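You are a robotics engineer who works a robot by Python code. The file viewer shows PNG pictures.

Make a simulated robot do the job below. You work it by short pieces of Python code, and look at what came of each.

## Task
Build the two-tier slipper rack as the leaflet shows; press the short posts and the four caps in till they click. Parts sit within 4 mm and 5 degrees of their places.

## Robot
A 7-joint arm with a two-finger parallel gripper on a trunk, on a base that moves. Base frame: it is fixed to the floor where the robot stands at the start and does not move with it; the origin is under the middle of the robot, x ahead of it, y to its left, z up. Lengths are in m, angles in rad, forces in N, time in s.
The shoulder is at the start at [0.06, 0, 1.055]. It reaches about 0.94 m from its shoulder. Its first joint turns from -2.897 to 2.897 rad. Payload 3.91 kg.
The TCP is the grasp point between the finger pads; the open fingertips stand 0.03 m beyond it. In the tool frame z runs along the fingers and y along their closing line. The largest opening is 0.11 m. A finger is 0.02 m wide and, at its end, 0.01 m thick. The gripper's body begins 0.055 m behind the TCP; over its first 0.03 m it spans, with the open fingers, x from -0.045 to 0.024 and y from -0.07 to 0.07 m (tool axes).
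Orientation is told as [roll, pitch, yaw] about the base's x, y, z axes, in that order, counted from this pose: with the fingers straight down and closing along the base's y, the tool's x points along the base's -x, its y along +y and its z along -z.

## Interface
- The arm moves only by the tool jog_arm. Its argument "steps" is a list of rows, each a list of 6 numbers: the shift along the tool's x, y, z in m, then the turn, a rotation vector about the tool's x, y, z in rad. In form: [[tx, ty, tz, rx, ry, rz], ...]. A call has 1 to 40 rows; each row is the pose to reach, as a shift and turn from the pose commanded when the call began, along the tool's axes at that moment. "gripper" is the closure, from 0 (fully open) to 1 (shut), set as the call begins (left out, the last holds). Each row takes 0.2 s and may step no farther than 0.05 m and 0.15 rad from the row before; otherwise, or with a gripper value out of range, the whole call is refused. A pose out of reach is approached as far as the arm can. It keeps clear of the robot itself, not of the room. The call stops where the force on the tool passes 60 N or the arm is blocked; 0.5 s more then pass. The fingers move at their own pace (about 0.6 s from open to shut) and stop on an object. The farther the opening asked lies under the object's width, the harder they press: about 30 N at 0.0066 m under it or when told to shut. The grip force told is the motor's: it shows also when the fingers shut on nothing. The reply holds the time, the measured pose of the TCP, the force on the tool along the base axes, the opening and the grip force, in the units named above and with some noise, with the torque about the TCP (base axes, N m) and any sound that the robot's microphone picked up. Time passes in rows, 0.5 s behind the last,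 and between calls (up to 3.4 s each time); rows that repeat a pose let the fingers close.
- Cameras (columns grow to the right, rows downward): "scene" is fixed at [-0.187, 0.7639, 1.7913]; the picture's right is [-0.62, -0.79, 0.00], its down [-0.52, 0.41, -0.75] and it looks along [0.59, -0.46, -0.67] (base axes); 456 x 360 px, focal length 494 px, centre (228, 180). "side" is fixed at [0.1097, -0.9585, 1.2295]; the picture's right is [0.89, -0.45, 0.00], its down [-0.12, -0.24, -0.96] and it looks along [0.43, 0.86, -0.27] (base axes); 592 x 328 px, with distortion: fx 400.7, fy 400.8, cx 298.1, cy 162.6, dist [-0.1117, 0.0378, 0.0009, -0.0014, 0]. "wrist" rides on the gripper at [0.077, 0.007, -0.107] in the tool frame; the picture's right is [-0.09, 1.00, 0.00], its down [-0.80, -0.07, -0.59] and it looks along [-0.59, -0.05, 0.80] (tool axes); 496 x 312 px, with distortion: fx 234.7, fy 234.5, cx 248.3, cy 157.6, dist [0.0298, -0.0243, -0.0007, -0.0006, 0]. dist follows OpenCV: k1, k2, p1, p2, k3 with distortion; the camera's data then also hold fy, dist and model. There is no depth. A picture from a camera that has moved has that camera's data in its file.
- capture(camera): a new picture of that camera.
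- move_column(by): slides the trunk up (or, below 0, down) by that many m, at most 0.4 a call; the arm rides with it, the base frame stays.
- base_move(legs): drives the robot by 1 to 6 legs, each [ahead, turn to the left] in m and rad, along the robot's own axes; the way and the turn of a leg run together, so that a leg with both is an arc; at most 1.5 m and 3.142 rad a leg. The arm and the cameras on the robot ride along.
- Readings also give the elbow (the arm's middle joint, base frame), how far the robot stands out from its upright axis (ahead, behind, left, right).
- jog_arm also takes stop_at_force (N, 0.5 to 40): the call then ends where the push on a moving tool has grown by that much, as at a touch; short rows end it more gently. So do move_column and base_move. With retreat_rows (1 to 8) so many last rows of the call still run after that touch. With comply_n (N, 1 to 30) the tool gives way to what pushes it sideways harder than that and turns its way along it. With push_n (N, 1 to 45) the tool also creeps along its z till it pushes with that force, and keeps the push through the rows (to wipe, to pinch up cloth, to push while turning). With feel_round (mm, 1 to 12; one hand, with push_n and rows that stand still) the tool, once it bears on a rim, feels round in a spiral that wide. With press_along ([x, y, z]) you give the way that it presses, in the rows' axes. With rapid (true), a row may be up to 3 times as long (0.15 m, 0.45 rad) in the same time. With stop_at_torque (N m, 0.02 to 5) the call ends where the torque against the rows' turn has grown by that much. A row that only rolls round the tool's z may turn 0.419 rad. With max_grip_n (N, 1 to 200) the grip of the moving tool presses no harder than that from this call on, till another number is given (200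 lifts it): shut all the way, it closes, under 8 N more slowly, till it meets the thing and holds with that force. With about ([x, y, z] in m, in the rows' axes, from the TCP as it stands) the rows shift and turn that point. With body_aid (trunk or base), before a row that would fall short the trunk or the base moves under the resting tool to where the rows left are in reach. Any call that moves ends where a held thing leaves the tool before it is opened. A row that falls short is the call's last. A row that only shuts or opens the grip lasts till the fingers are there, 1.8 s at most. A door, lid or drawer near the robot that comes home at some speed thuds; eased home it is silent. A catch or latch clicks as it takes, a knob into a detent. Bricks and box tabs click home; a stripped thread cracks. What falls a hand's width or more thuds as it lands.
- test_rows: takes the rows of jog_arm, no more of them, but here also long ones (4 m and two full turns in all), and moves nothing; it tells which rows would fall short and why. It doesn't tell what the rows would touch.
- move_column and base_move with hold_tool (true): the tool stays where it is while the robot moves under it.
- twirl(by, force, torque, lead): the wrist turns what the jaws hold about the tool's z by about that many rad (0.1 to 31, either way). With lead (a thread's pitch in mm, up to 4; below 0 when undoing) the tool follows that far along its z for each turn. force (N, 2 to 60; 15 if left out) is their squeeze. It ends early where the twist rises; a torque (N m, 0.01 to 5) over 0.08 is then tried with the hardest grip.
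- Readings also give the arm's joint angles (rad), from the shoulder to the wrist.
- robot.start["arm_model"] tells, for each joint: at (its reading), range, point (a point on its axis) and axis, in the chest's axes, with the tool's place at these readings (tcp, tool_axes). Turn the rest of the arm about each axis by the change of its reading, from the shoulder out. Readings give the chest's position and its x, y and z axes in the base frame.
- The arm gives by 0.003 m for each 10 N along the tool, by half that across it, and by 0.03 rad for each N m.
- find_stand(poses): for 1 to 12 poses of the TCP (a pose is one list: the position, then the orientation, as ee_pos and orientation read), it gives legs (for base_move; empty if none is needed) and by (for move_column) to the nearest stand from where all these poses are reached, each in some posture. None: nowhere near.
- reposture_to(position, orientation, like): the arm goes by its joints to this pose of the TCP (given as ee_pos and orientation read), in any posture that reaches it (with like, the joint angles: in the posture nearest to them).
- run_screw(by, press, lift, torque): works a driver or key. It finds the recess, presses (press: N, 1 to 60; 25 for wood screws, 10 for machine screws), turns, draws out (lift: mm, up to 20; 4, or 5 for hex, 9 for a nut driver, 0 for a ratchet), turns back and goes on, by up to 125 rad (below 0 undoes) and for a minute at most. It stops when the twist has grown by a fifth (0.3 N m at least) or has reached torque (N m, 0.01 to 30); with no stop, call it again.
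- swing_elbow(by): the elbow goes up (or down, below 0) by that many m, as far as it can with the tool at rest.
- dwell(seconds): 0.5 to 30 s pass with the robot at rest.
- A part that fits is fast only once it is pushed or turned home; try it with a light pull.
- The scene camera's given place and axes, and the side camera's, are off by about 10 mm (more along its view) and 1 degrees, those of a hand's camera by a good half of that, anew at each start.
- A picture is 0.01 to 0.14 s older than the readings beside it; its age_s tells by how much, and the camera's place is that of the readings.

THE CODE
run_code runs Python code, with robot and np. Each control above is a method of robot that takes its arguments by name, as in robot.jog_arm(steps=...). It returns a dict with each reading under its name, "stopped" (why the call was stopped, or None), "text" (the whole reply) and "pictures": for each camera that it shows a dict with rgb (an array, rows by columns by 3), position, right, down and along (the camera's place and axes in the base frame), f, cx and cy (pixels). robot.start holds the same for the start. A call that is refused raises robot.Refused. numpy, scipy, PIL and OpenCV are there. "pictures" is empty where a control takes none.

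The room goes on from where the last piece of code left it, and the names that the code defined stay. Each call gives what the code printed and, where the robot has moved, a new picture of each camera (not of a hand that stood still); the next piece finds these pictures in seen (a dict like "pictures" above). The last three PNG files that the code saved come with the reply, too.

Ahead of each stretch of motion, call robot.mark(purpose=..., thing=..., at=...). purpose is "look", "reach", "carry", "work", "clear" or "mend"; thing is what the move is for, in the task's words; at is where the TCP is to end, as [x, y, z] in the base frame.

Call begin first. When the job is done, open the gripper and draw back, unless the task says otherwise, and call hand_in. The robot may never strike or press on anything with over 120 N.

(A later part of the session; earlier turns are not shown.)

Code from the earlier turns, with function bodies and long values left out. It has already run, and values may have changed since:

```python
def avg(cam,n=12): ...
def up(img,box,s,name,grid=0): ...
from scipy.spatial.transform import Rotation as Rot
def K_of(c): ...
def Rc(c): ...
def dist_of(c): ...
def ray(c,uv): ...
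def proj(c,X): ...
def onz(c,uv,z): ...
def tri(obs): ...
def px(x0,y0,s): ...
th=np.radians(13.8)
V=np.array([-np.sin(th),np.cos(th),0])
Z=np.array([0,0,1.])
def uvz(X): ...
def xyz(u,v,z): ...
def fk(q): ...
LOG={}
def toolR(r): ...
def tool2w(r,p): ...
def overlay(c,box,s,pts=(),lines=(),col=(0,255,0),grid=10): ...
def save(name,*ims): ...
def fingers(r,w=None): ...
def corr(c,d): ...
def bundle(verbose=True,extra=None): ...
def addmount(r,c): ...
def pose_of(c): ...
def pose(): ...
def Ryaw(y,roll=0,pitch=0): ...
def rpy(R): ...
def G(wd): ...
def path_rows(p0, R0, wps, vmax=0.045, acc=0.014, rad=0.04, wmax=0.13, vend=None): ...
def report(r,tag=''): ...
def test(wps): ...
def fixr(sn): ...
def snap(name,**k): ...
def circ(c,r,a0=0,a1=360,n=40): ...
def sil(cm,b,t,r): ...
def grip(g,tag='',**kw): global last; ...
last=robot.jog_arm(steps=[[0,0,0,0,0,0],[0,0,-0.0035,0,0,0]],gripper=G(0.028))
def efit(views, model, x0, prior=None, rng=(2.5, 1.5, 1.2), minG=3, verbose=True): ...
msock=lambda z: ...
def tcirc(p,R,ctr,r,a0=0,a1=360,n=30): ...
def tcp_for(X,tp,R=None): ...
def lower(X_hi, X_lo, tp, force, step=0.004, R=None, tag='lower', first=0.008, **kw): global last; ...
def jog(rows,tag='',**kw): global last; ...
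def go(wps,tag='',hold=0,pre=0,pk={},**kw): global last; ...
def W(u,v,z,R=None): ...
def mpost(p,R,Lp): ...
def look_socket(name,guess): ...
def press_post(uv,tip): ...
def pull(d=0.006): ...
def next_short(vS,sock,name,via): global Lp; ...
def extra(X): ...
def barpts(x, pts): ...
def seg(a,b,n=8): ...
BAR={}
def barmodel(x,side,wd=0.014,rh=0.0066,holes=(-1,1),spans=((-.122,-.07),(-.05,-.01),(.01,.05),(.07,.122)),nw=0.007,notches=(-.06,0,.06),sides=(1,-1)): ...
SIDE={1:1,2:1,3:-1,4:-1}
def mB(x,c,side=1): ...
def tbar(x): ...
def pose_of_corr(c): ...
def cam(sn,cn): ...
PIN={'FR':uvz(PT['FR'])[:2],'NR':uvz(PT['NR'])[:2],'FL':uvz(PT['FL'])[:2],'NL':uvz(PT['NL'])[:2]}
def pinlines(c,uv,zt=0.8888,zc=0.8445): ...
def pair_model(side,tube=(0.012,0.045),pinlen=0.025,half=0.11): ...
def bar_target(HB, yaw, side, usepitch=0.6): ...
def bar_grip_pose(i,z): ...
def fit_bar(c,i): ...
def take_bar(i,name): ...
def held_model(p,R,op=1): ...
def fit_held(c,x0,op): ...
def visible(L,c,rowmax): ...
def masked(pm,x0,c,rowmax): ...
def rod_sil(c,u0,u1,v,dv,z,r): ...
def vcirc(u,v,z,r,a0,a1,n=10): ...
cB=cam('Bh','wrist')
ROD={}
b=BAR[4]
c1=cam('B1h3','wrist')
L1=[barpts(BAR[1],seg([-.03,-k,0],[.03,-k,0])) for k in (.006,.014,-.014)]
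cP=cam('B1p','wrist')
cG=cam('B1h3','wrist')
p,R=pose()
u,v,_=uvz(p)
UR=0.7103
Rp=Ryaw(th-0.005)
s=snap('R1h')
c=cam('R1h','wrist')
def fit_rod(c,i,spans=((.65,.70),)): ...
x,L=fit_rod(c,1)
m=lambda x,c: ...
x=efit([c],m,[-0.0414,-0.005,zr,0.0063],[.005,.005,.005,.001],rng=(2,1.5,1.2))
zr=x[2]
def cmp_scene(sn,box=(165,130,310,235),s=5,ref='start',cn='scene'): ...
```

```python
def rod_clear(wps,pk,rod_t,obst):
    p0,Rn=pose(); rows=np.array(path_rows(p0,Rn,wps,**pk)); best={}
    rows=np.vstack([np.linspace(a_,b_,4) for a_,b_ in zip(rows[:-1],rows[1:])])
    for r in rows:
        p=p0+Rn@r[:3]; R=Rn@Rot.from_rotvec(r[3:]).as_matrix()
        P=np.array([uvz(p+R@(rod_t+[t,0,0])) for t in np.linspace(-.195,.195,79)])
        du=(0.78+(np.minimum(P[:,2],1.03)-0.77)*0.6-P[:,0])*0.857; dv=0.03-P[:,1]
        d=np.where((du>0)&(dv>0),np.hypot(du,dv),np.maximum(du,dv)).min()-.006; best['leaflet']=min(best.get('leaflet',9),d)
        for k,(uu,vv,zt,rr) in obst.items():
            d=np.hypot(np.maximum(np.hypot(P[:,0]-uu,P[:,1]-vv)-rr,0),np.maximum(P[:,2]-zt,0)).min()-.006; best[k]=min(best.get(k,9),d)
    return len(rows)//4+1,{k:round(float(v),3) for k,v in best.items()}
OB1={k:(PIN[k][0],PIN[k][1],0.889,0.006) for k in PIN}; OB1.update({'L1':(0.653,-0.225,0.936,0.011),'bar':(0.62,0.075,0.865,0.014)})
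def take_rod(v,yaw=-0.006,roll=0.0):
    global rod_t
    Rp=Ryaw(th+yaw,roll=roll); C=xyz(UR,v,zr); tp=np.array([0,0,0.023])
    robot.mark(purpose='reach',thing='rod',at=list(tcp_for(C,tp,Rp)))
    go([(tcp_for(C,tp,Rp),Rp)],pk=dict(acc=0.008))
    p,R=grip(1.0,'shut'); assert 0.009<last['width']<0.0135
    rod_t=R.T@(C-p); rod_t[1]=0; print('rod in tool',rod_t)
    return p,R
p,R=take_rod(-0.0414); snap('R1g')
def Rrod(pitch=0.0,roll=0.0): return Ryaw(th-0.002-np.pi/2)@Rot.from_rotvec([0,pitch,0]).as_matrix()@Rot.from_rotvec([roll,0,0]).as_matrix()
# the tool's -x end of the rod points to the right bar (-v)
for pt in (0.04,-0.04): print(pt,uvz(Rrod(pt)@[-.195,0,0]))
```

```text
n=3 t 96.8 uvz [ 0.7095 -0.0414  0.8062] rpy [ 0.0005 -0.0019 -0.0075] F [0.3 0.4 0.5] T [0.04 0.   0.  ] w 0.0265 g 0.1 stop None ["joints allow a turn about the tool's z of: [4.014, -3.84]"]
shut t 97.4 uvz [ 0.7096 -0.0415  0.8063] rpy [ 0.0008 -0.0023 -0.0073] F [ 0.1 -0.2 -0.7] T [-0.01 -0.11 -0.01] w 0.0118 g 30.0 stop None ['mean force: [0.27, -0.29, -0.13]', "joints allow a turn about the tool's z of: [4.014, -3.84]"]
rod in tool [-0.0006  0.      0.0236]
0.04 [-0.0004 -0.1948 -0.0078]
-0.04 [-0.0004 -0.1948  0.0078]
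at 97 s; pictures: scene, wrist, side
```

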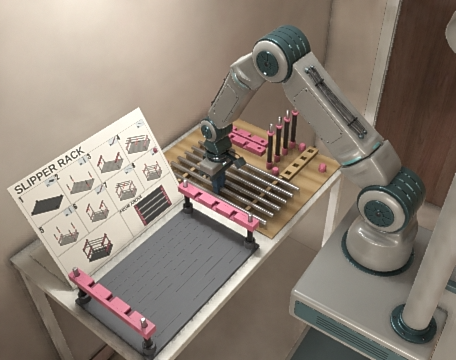

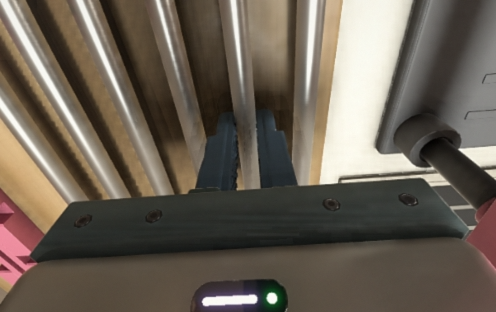

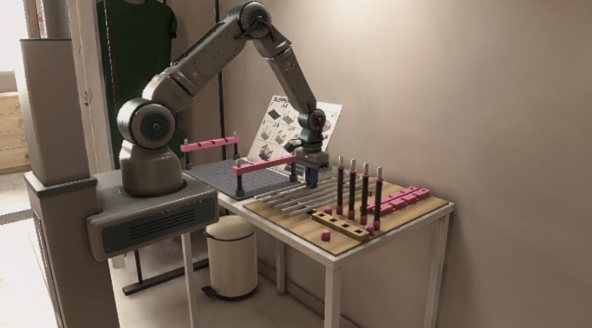

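```python
VC=0.2645; UC=0.6200
def rod_dir_R(R_pick):
    # direction of the rod in the tool frame (it lay level when gripped)
    d=-(R_pick.T@Z); return d
def carry_rod(un,ztop,zc,obst,do=True,back=0.68):
    p,R=pose(); u,v,z=uvz(p)
    Rt=Rrod(0.035); tg=tcp_for(xyz(un,VC+0.004,ztop+0.0205),rod_t,Rt)
    wps=[(xyz(u,v,0.88),Ryaw(th-0.007)),(xyz(back,v-0.005,zc),Ryaw(th-0.22)),(xyz(un,VC-0.02,zc-0.01),Rt),(tg,Rt)]
    pk=dict(rad=[0.05,0.05,0.04],vmax=0.042,acc=0.011,wmax=0.135)
    n,cl=rod_clear(wps,pk,rod_t,obst); print(n,cl)
    if not do: return
    assert min(v_ for k,v_ in cl.items() if k!='bar')>0.018
    robot.mark(purpose='carry',thing='rod',at=list(tg))
    return go(wps,pk=pk)
carry_rod(UC+0.06,0.8645,0.965,OB1)
s=snap('R1p')
def rodlines(c,p,R,r=0.0064):
    A=p+R@(rod_t+[-.195,0,0]);B=p+R@(rod_t+[.195,0,0]); return sil(c,A,B,r)+[np.array([A-r*Z,A+r*Z]),np.array([B-r*Z,B+r*Z])]
def rackbars(ztop):
    return barmodel([UC,0.0745,-0.002,ztop],1)+barmodel([UC+.0008,0.4545,-0.002,ztop],-1)
def show_rod(sn,ztop,name='a.png',lines=True):
    p,R=pose_of(LOG[sn]['wrist']); cs=cam(sn,'scene'); cd=cam(sn,'side')
    ims=[]
    for c_,vv,hw,sc in ((cs,0.0745,22,9),(cs,0.4545,22,9),(cd,0.4545,22,9)):
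        e=(p+R@(rod_t+[-.195 if vv<.2 else .195,0,0])); x,y=np.round(proj(c_,e)[0]).astype(int)
        ims.append(overlay(c_,(x-hw,y-hw,x+hw,y+hw),sc+2,lines=(rodlines(c_,p,R)+rackbars(ztop)) if lines else [],grid=0))
    save(name,*ims)
show_rod('R1p',0.8645); show_rod('R1p',0.8645,'b.png',False)
```

```text
21 {'leaflet': 0.066, 'FR': 0.037, 'NR': 0.046, 'FL': 0.04, 'NL': 0.139, 'L1': 0.167, 'bar': 0.041}
 n=21 t 102.0 uvz [0.679  0.2706 0.909 ] rpy [-0.0013  0.0325 -1.5706] F [-0.7 -0.4  0. ] T [ 0.03 -0.01  0.03] w 0.0118 g 30.2 stop None ["joints allow a turn about the tool's z of: [1.571, -5.934]"]
at 102 s; pictures: scene, wrist, side, a.png, b.png
```

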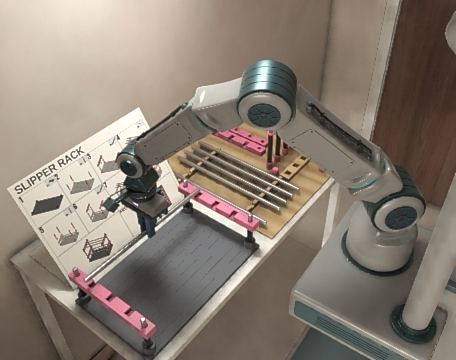

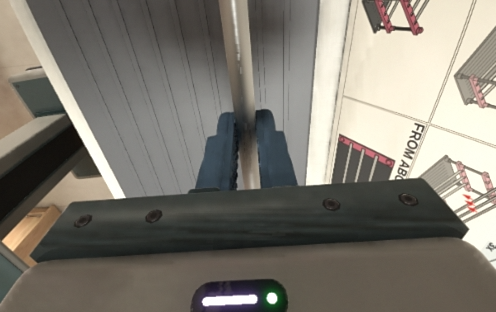

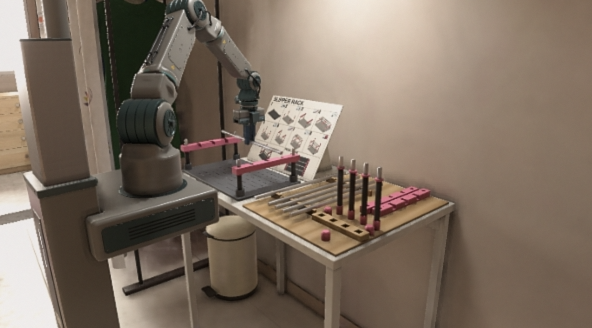

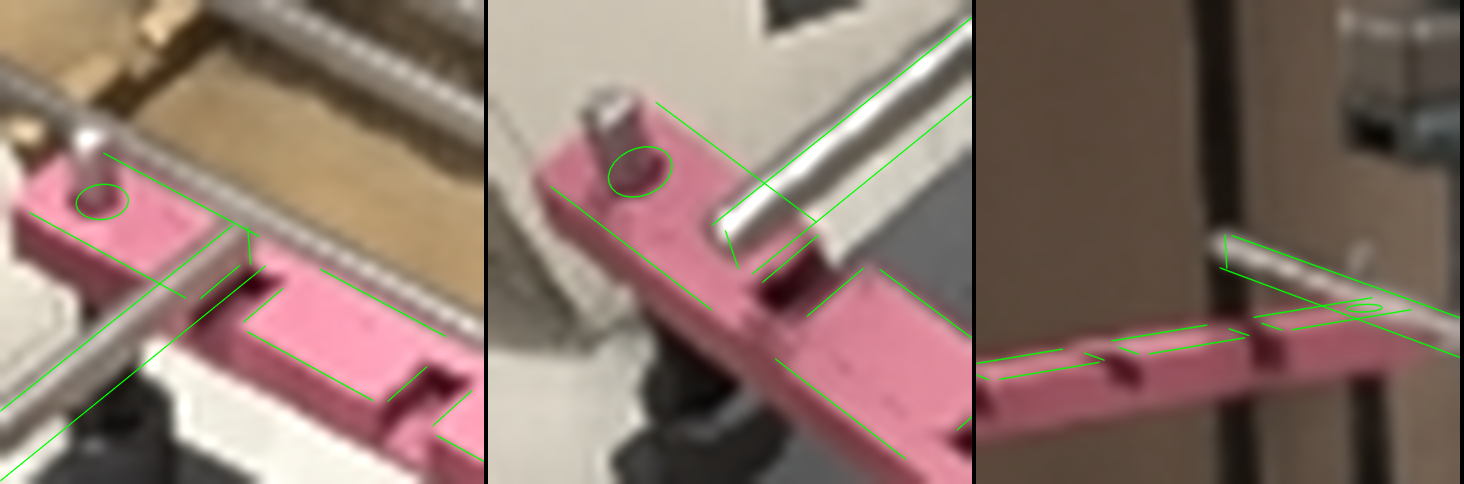

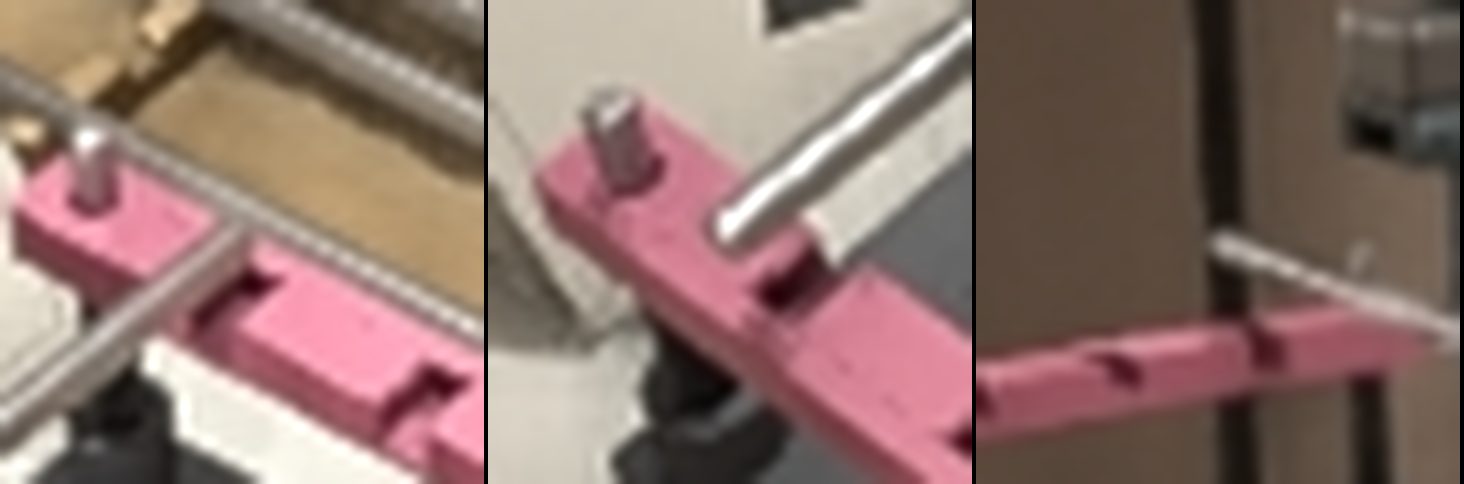

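```python
def plate_fit(sn,vr=(0.19,0.33),name='a.png'):
    c=cam(sn,'wrist')
    def m(x,c):
        vs=np.linspace(*vr,25)
        return [np.array([xyz(x[0]+sg*x[2]-x[1]*(v_-VC),v_,0.767) for v_ in vs]) for sg in (1,-1)]
    x=efit([c],m,[UC,-0.002,0.128],[.01,.05,.01],rng=(4,2,1.2))
    p,R=c['_p'],c['_R']
    def mr(y,c):
        A=p+R@[0.06,y[0]+0.06*y[1],y[2]];B=p+R@[0.015,y[0]+0.015*y[1],y[2]];A2=p+R@[-0.015,y[0]-0.015*y[1],y[2]];B2=p+R@[-0.04,y[0]-0.04*y[1],y[2]]
        return sil(c,A,B,y[3])+sil(c,A2,B2,y[3]-0.0)
    y=efit([c],mr,[0,0,rod_t[2],0.0064],[.003,.03,.0005,.0003],rng=(2,1.2))
    save(name,overlay(c,(0,0,400,210),3,lines=m(x,c)+mr(y,c)))
    return x,y
x,y=plate_fit('R1p')
```

```text
efit [ 0.6191 -0.0042  0.1299] n 50 / 50 rms px 0.14
efit [-0.0002  0.0007  0.0236  0.0064] n 44 / 48 rms px 0.3
at 102 s; pictures: a.png
```

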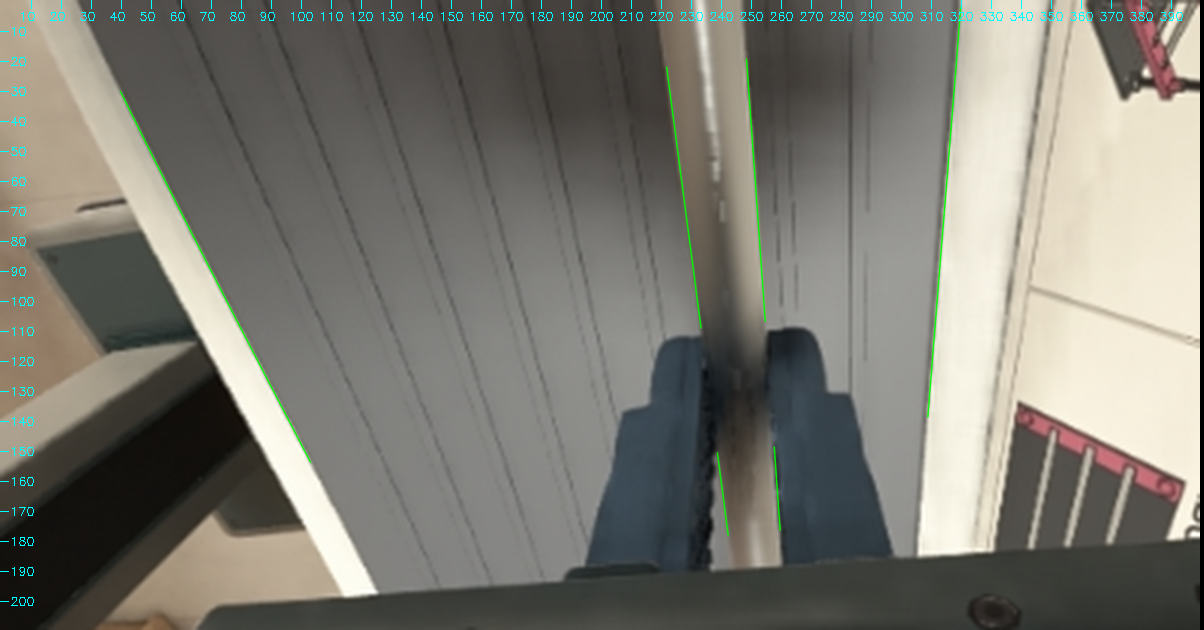

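```python
def Rrod(pitch=0.0,yaw=-0.0035): return Ryaw(th+yaw-np.pi/2)@Rot.from_rotvec([0,pitch,0]).as_matrix()
def moveto(X,R,tp,n,force=None,tag='',**kw):
    global last
    p0,Rn=pose(); A=tcp_for(X,tp,R); rv=Rot.from_matrix(Rn.T@R).as_rotvec()
    rows=[list(map(float,np.r_[Rn.T@(A-p0),rv]*(i+1)/n)) for i in range(n)]
    if force: kw['stop_at_force']=force
    last=robot.jog_arm(steps=rows,**kw); return report(last,tag)
def ends():
    p,R=pose(); e=[uvz(p+R@(rod_t+[t,0,0])) for t in (-.195,0,.195)]; print('   right',e[0],'mid',e[1],'left',e[2]); return e
def dip(un,ztop,yaw):
    Rt=Rrod(0.035,yaw)
    robot.mark(purpose='carry',thing='rod',at=list(tcp_for(xyz(un,VC,ztop-0.0075),rod_t,Rrod(0,yaw))))
    lower(xyz(un,VC+0.004,ztop+0.016),xyz(un,VC+0.004,ztop+0.0025),rod_t,3,R=Rt,step=0.004)
    e=ends()
    assert e[0][2]<ztop-0.001
    p,R=pose()
    jog([np.r_[R.T@(-V*0.0012*(i+1)),0,0,0] for i in range(8)],'slide',stop_at_force=2.5)
    return ends()
e=dip(0.6791,0.8645,-0.0035)
snap('R1s'); show_rod('R1s',0.8645,'b.png',False)
```

```text
lower t 103.4 uvz [0.68   0.2655 0.8887] rpy [-0.0011  0.033  -1.5788] F [ 0.1 -0.  -0.5] T [-0.01 -0.01  0.02] w 0.0118 g 30.0 stop None ["joints allow a turn about the tool's z of: [1.745, -5.934]"]
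   point at [0.68   0.2656 0.8651]
   right [0.6784 0.0708 0.8587] mid [0.68   0.2656 0.8651] left [0.6816 0.4605 0.8716]
slide t 105.3 uvz [0.6802 0.2607 0.8909] rpy [-0.0013  0.0322 -1.5772] F [ 0.3 -0.4 -1.3] T [-0.02  0.    0.04] w 0.0118 g 29.9 stop stopped in row 7: the force on the tool changed by as much as was asked; the commanded pose now lies on the row's line, as far along as the tool got ["joints allow a turn about the tool's z of: [1.745, -5.934]", "stopped in row 7: the force on the tool changed by as much as was asked; the commanded pose now lies on the row's line, as far along as the tool got"]
   right [0.6789 0.066  0.861 ] mid [0.6802 0.2609 0.8673] left [0.6814 0.4558 0.8736]
at 105 s; pictures: scene, wrist, side, b.png
```

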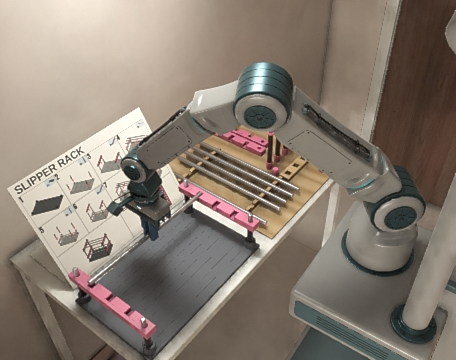

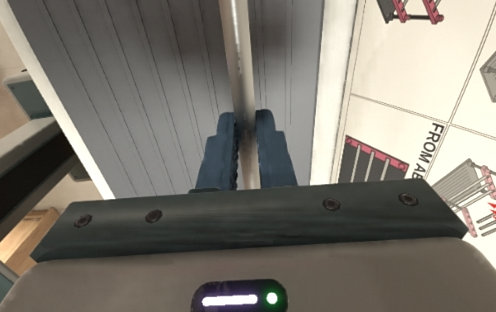

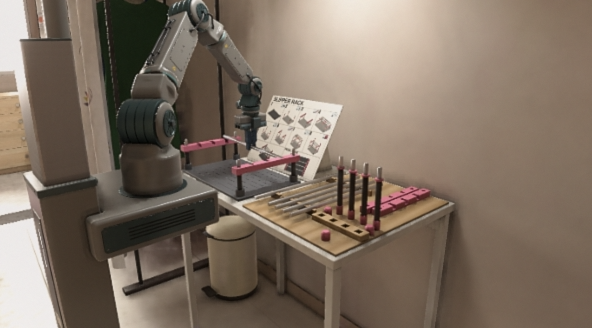

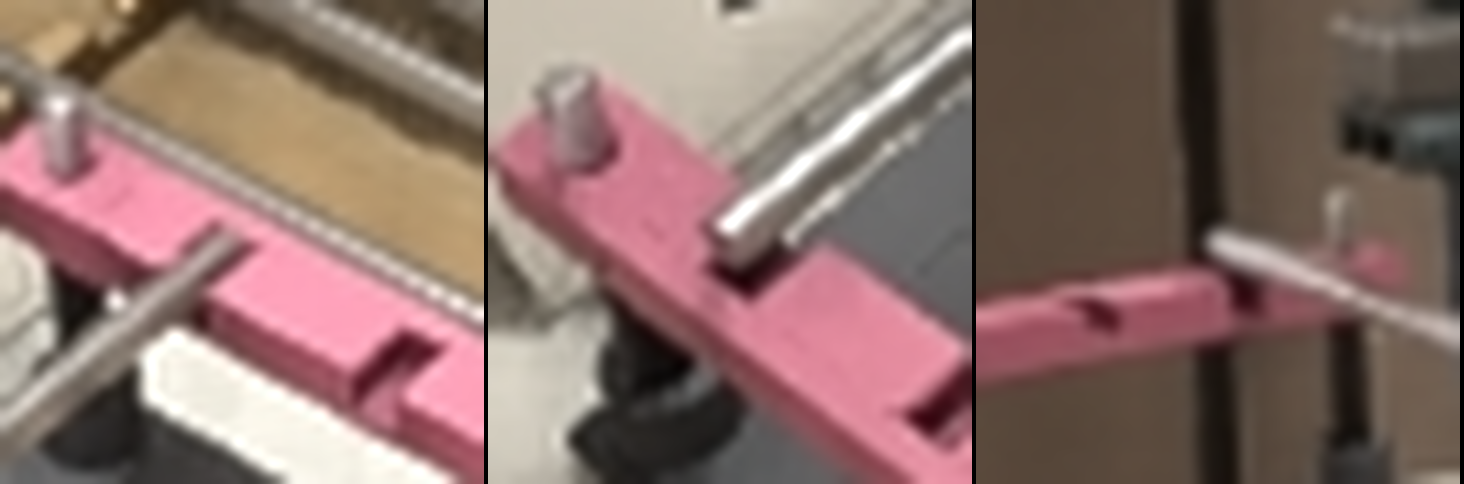

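```python
def level(un,ztop,yaw,back=0.0008):
    e=ends()
    moveto(xyz(un,e[1][1]+back,ztop-0.009),Rrod(0,yaw),rod_t,5,force=3,tag='level')
    return ends()
e=level(0.6797,0.8645,-0.0035)
snap('R1l'); show_rod('R1l',0.8645,'b.png',False)
```

```text
right [0.6789 0.066  0.861 ] mid [0.6802 0.2609 0.8673] left [0.6814 0.4558 0.8736]
level t 106.7 uvz [0.6791 0.2646 0.8782] rpy [ 0.0051  0.0008 -1.5715] F [ 0.3 -0.7  0.9] T [-0.24 -0.    0.01] w 0.0118 g 29.8 stop None ["joints allow a turn about the tool's z of: [1.745, -5.934]"]
   right [0.6791 0.069  0.8545] mid [0.6792 0.264  0.8546] left [0.6794 0.459  0.8548]
at 107 s; pictures: scene, wrist, side, b.png
```

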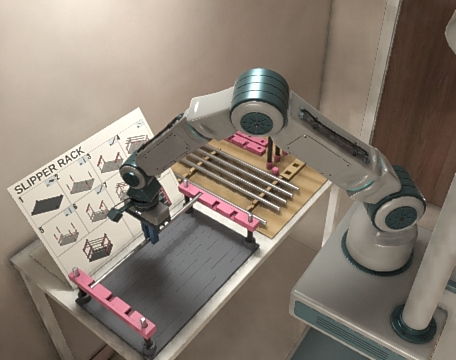

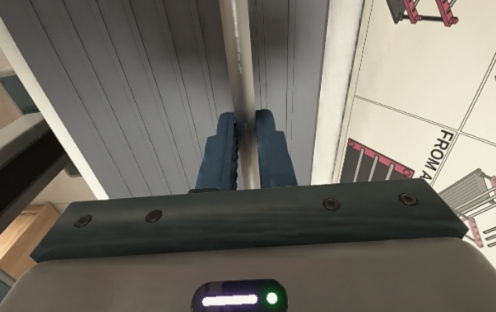

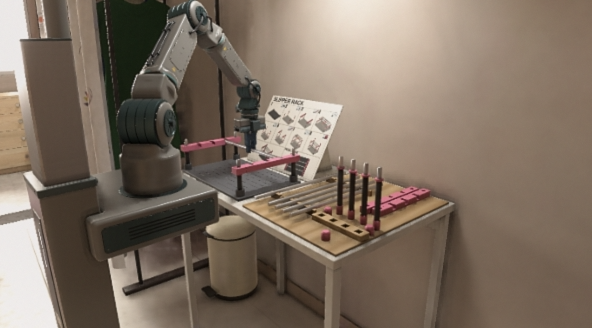

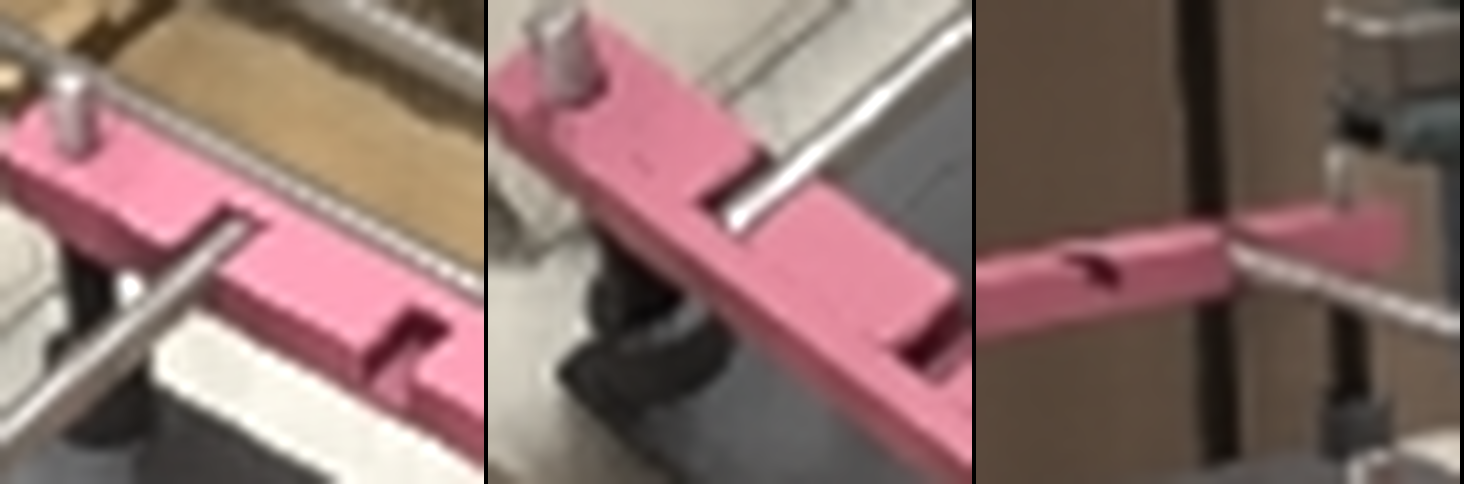

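```python
def reach_rod(i,ztr,roll=0.0,open_=0.026,via=[]):
    p,R=pose(); u,v,z=uvz(p)
    robot.mark(purpose='clear',thing='rod',at=list(p+0.05*Z))
    grip(G(open_),'open'); snap('Rrel%d'%i)
    Rp=Ryaw(th-0.006,roll=roll); tp=np.array([0,0,0.023]); C=xyz(UR,ROD[i][0],zr)
    H=tcp_for(C,tp,Rp)+0.024*Z
    robot.mark(purpose='reach',thing='rod',at=list(tcp_for(C,tp,Rp)))
    hu,hv,_=uvz(H)
    go([(xyz(u,v,ztr),R)]+via+[(xyz(hu,hv-0.005,ztr),Rp),(H,Rp)],pk=dict(rad=[0.05]+[0.05]*len(via)+[0.04],wmax=0.14))
    sn='R%dh'%i; s=snap(sn); c=cam(sn,'wrist')
    m=lambda x,c:rod_sil(c,.65,.695,x[0],x[1],zr,x[2])
    x=efit([c],m,[ROD[i][0],-0.006,0.0064],[.005,.005,.0003],rng=(4,2,1.2))
    save('a.png',overlay(c,(120,0,380,200),3,lines=m(x,c)+fingers(s['r'])),overlay(cam(sn,'scene'),(165,130,310,235),5))
    return x
x=reach_rod(0,0.965,roll=0.15)
```

```text
open t 107.4 uvz [0.6793 0.2651 0.8776] rpy [ 0.0058  0.0012 -1.5717] F [ 0.   0.  -0.4] T [ 0.   -0.02 -0.02] w 0.0258 g 0.0 stop None ['mean force: [-0.08, 0.04, 0.11]', "joints allow a turn about the tool's z of: [1.745, -5.934]"]
 n=20 t 111.8 uvz [ 0.7111 -0.0141  0.8287] rpy [ 0.1501  0.0042 -0.0094] F [-0.2 -0.3 -0.2] T [ 0.02 -0.04 -0.05] w 0.0258 g 0.1 stop None ["joints allow a turn about the tool's z of: [4.014, -3.84]"]
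efit [-0.008  -0.0043  0.0065] n 24 / 24 rms px 0.14
at 112 s; pictures: scene, wrist, side, a.png
```

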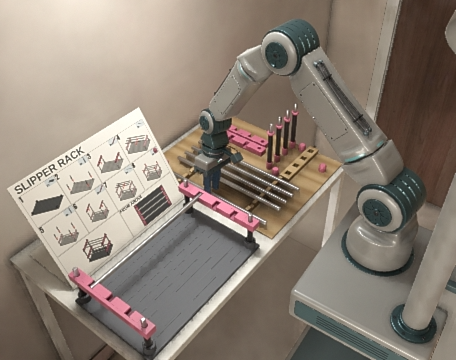

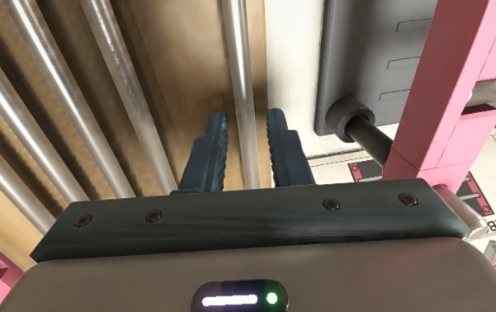

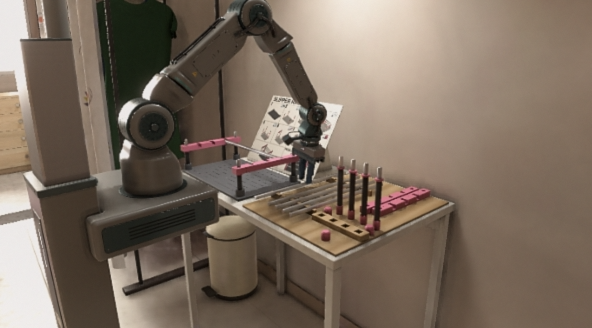

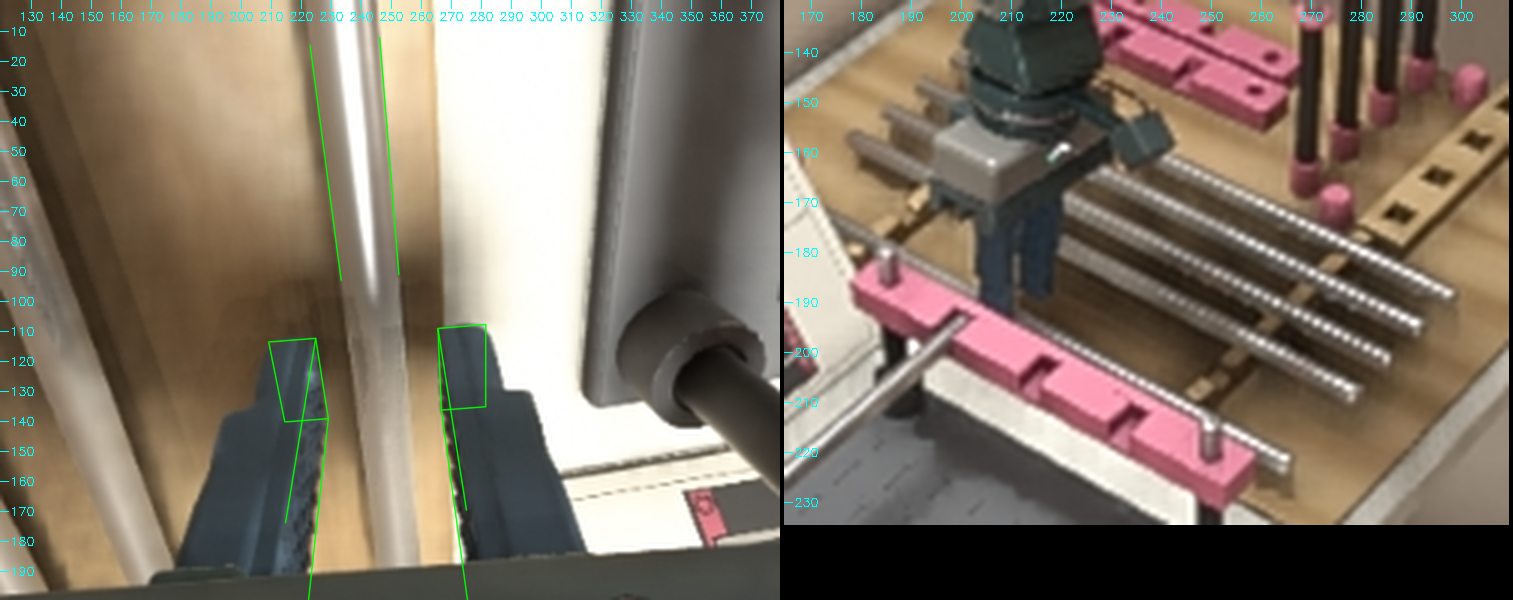

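```python
p,R=take_rod(x[0],roll=0.15)
def carry_rod(un,ztop,zc,obst,do=True,back=0.68):
    p,R=pose(); u,v,z=uvz(p); v=uvz(p+R@rod_t)[1]
    Rt=Rrod(0.035); tg=tcp_for(xyz(un,VC+0.002,ztop+0.0205),rod_t,Rt)
    wps=[(xyz(u,v-0.002,0.885),Ryaw(th-0.007)),(xyz(back,v-0.005,zc),Ryaw(th-0.22)),(xyz(un,VC-0.02,zc-0.01),Rt),(tg,Rt)]
    pk=dict(rad=[0.05,0.05,0.04],vmax=0.042,acc=0.011,wmax=0.135)
    n,cl=rod_clear(wps,pk,rod_t,obst); print(n,cl)
    if not do: return
    assert min(v_ for k,v_ in cl.items() if k!='bar')>0.018
    robot.mark(purpose='carry',thing='rod',at=list(tg))
    return go(wps,pk=pk)
carry_rod(0.6195,0.8645,0.965,OB1,back=0.67)
snap('R0p'); xx,y=plate_fit('R0p'); show_rod('R0p',0.8645,'b.png'); ends()
```

```text
n=3 t 112.8 uvz [ 0.7087 -0.0101  0.8044] rpy [ 0.154   0.0043 -0.0092] F [0.  0.5 0. ] T [ 0.02  0.03 -0.02] w 0.0258 g 0.0 stop None ["joints allow a turn about the tool's z of: [4.014, -3.84]"]
shut t 113.4 uvz [ 0.7087 -0.0097  0.8051] rpy [ 0.1544 -0.0013 -0.0013] F [ 0.5 -0.5  0.1] T [-0.01 -0.07  0.01] w 0.012 g 29.9 stop None ['mean force: [0.34, -0.18, 0.25]', "joints allow a turn about the tool's z of: [4.014, -3.84]"]
rod in tool [-0.0016  0.      0.0224]
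21 {'leaflet': 0.031, 'FR': 0.052, 'NR': 0.046, 'FL': 0.1, 'NL': 0.096, 'L1': 0.2, 'bar': 0.007}
 n=21 t 118.1 uvz [0.6211 0.2669 0.9073] rpy [-0.0025  0.0353 -1.5748] F [ 0.5 -0.2 -1. ] T [ 0.01  0.02 -0.01] w 0.012 g 29.9 stop None ["joints allow a turn about the tool's z of: [1.745, -6.109]"]
efit [ 0.6198 -0.003   0.1297] n 48 / 50 rms px 0.13
efit [-0.0004  0.007   0.0224  0.0065] n 42 / 48 rms px 0.36
   right [0.6202 0.0713 0.8779] mid [0.621  0.2662 0.8848] left [0.6218 0.4611 0.8917]
at 118 s; pictures: scene, wrist, side, a.png, b.png
```

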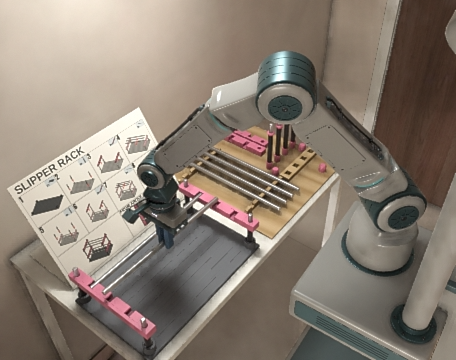

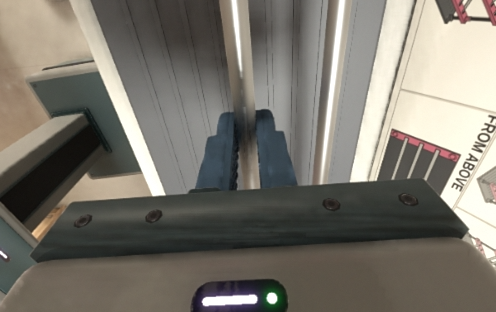

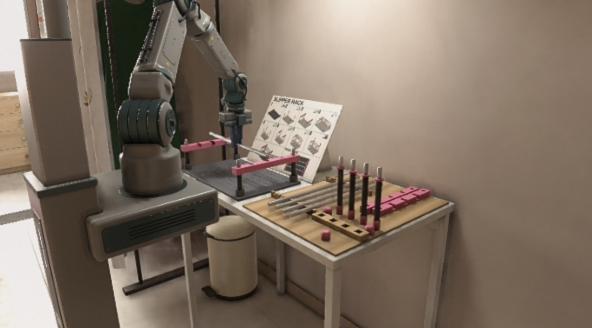

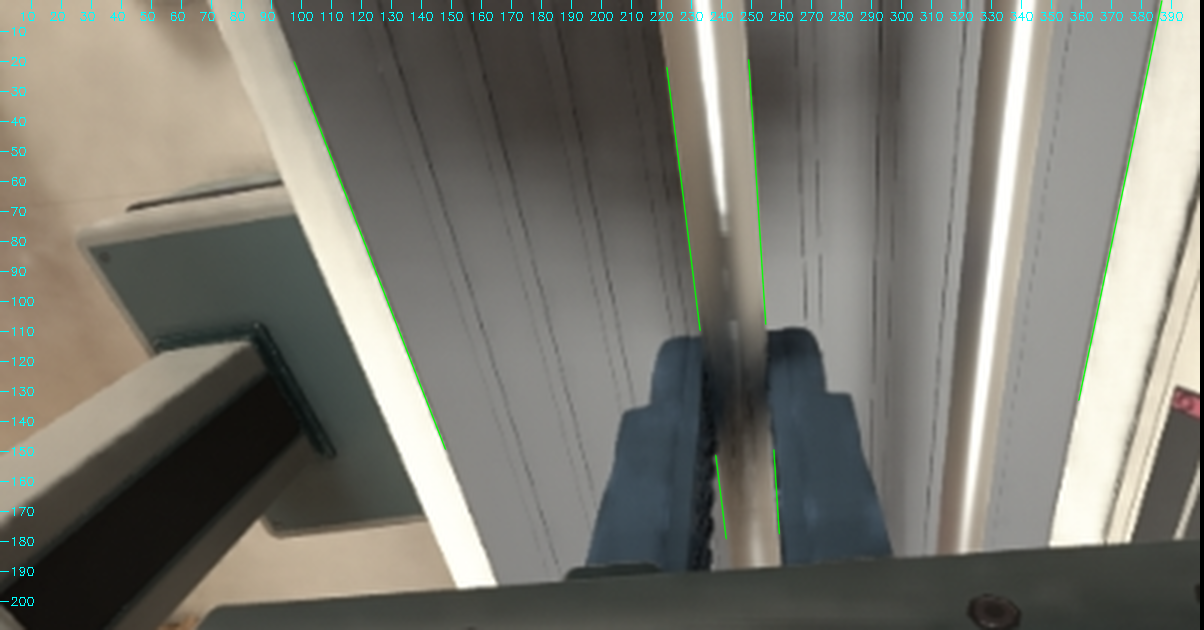

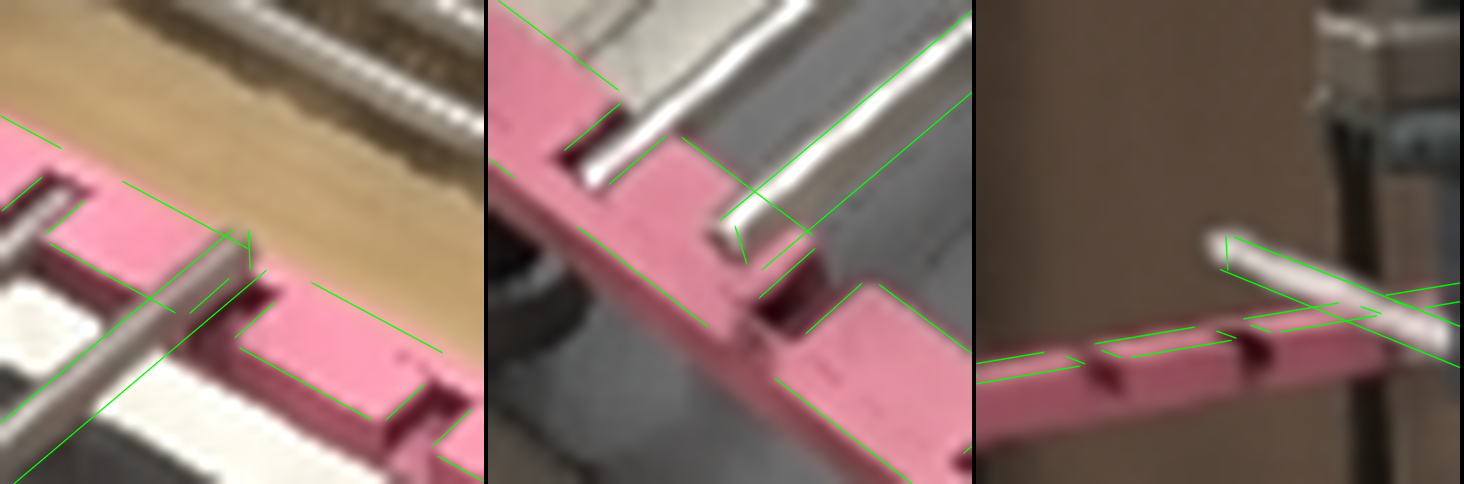

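```python
e=dip(0.6198,0.8645,-0.001)
assert last['stopped'] and 0.062<e[0][1]<0.072
e=level(0.6198,0.8645,-0.001)
snap('R0l'); show_rod('R0l',0.8645,'b.png',False)
```

```text
lower t 119.4 uvz [0.6197 0.2703 0.8887] rpy [-0.0015  0.0345 -1.5748] F [ 0.2  0.7 -0.5] T [0.02 0.   0.  ] w 0.012 g 30.2 stop None ["joints allow a turn about the tool's z of: [1.745, -6.109]"]
   point at [0.6197 0.2695 0.8663]
   right [0.6189 0.0746 0.8595] mid [0.6197 0.2695 0.8663] left [0.6205 0.4644 0.873 ]
slide t 121.8 uvz [0.6191 0.2615 0.8884] rpy [ 0.0001  0.0366 -1.5728] F [ 0.1  1.2 -1.1] T [-0.01 -0.01  0.04] w 0.012 g 30.0 stop stopped in row 8: the force on the tool changed by as much as was asked; the commanded pose now lies on the row's line, as far along as the tool got ["joints allow a turn about the tool's z of: [1.745, -6.109]", "stopped in row 8: the force on the tool changed by as much as was asked; the commanded pose now lies on the row's line, as far along as the tool got"]
   right [0.6187 0.0659 0.8589] mid [0.6191 0.2607 0.866 ] left [0.6195 0.4556 0.8731]
   right [0.6187 0.0659 0.8589] mid [0.6191 0.2607 0.866 ] left [0.6195 0.4556 0.8731]
level t 123.2 uvz [0.6196 0.2624 0.8789] rpy [ 0.0051 -0.0065 -1.5729] F [-0.4 -0.   0. ] T [ 0.04 -0.03 -0.02] w 0.012 g 30.1 stop None ["joints allow a turn about the tool's z of: [1.745, -6.109]"]
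   right [0.6193 0.0657 0.8577] mid [0.6197 0.2607 0.8565] left [0.6202 0.4557 0.8552]
at 123 s; pictures: scene, wrist, side, b.png
```

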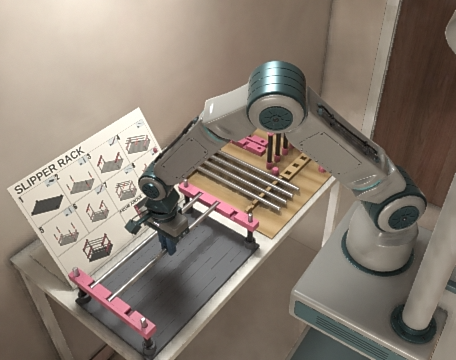

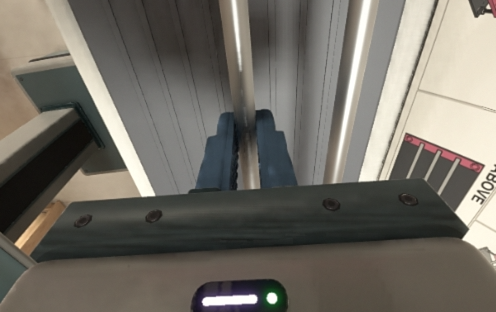

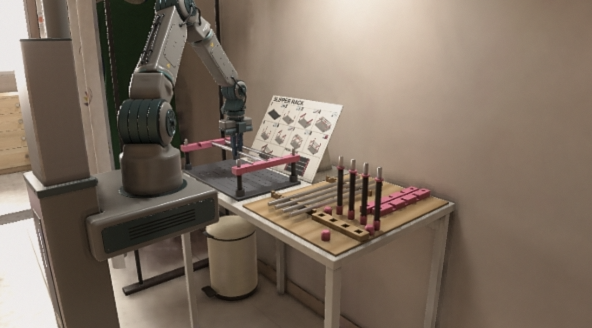

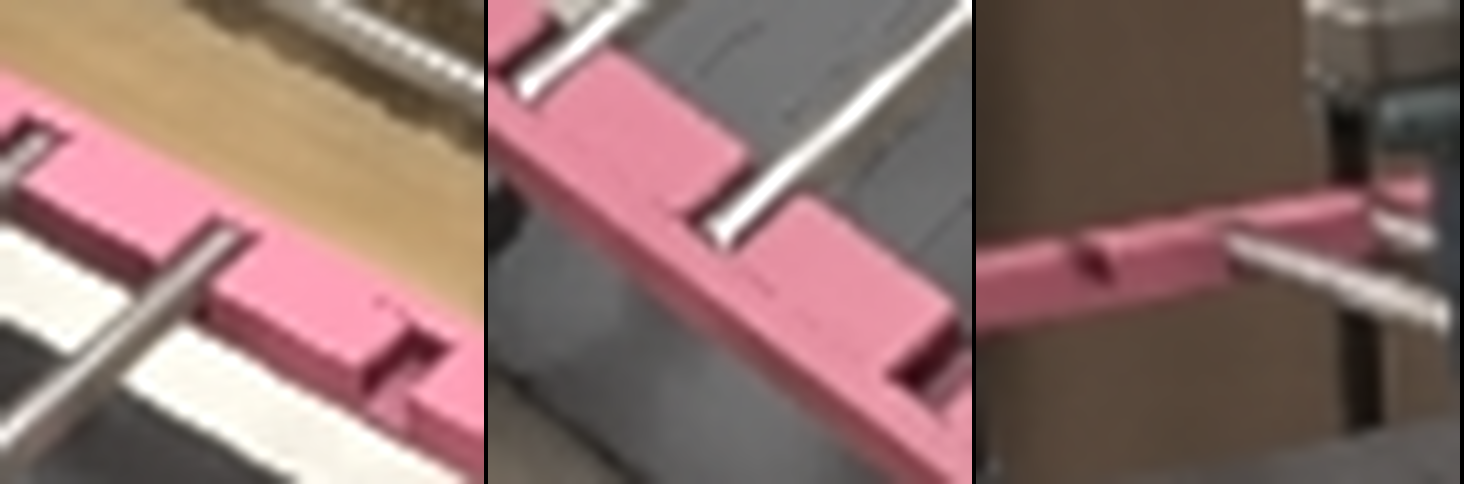

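```python
cP=cam('B1p','wrist')
print(uvz(onz(cP,(184.3,178.5),zr+0.003)),uvz(onz(cP,(455.7,161),zr+0.0055)),uvz(onz(cP,(467,141),zr+0.0055)))
print(uvz(onz(cam('B1h3','wrist'),(343.2,32),zr+0.0055)))
print(uvz(onz(cam('B1h','wrist'),(456,195),zr+0.006)))
for sn in ['NRh','NRi','NRo']:
    c=cam(sn,'wrist')
    m=lambda x,c:[vcirc(x[0],ROD[i][0]+0.001,zr,.0058,215,325,8) for i in range(4)]
    efit([c],m,[0.5147],rng=(2,1.2))
s=LOG['R0l']; c=cam('R0l','scene')
save('a.png',overlay(c,(60,255,170,350),12,lines=[l for l in rackbars(0.8645)]),)
save('b.png',overlay(c,(60,255,170,350),12))
```

```text
[ 0.5105 -0.0732  0.7857] [ 0.9021 -0.0747  0.7882] [ 0.9027 -0.0409  0.7882]
[ 0.9019 -0.1751  0.7882]
[ 0.9077 -0.05    0.7887]
efit [0.5151] n 16 / 32 rms px 0.46
efit [0.5142] n 28 / 32 rms px 0.64
efit [0.5142] n 28 / 32 rms px 0.62
at 123 s; pictures: a.png, b.png
```

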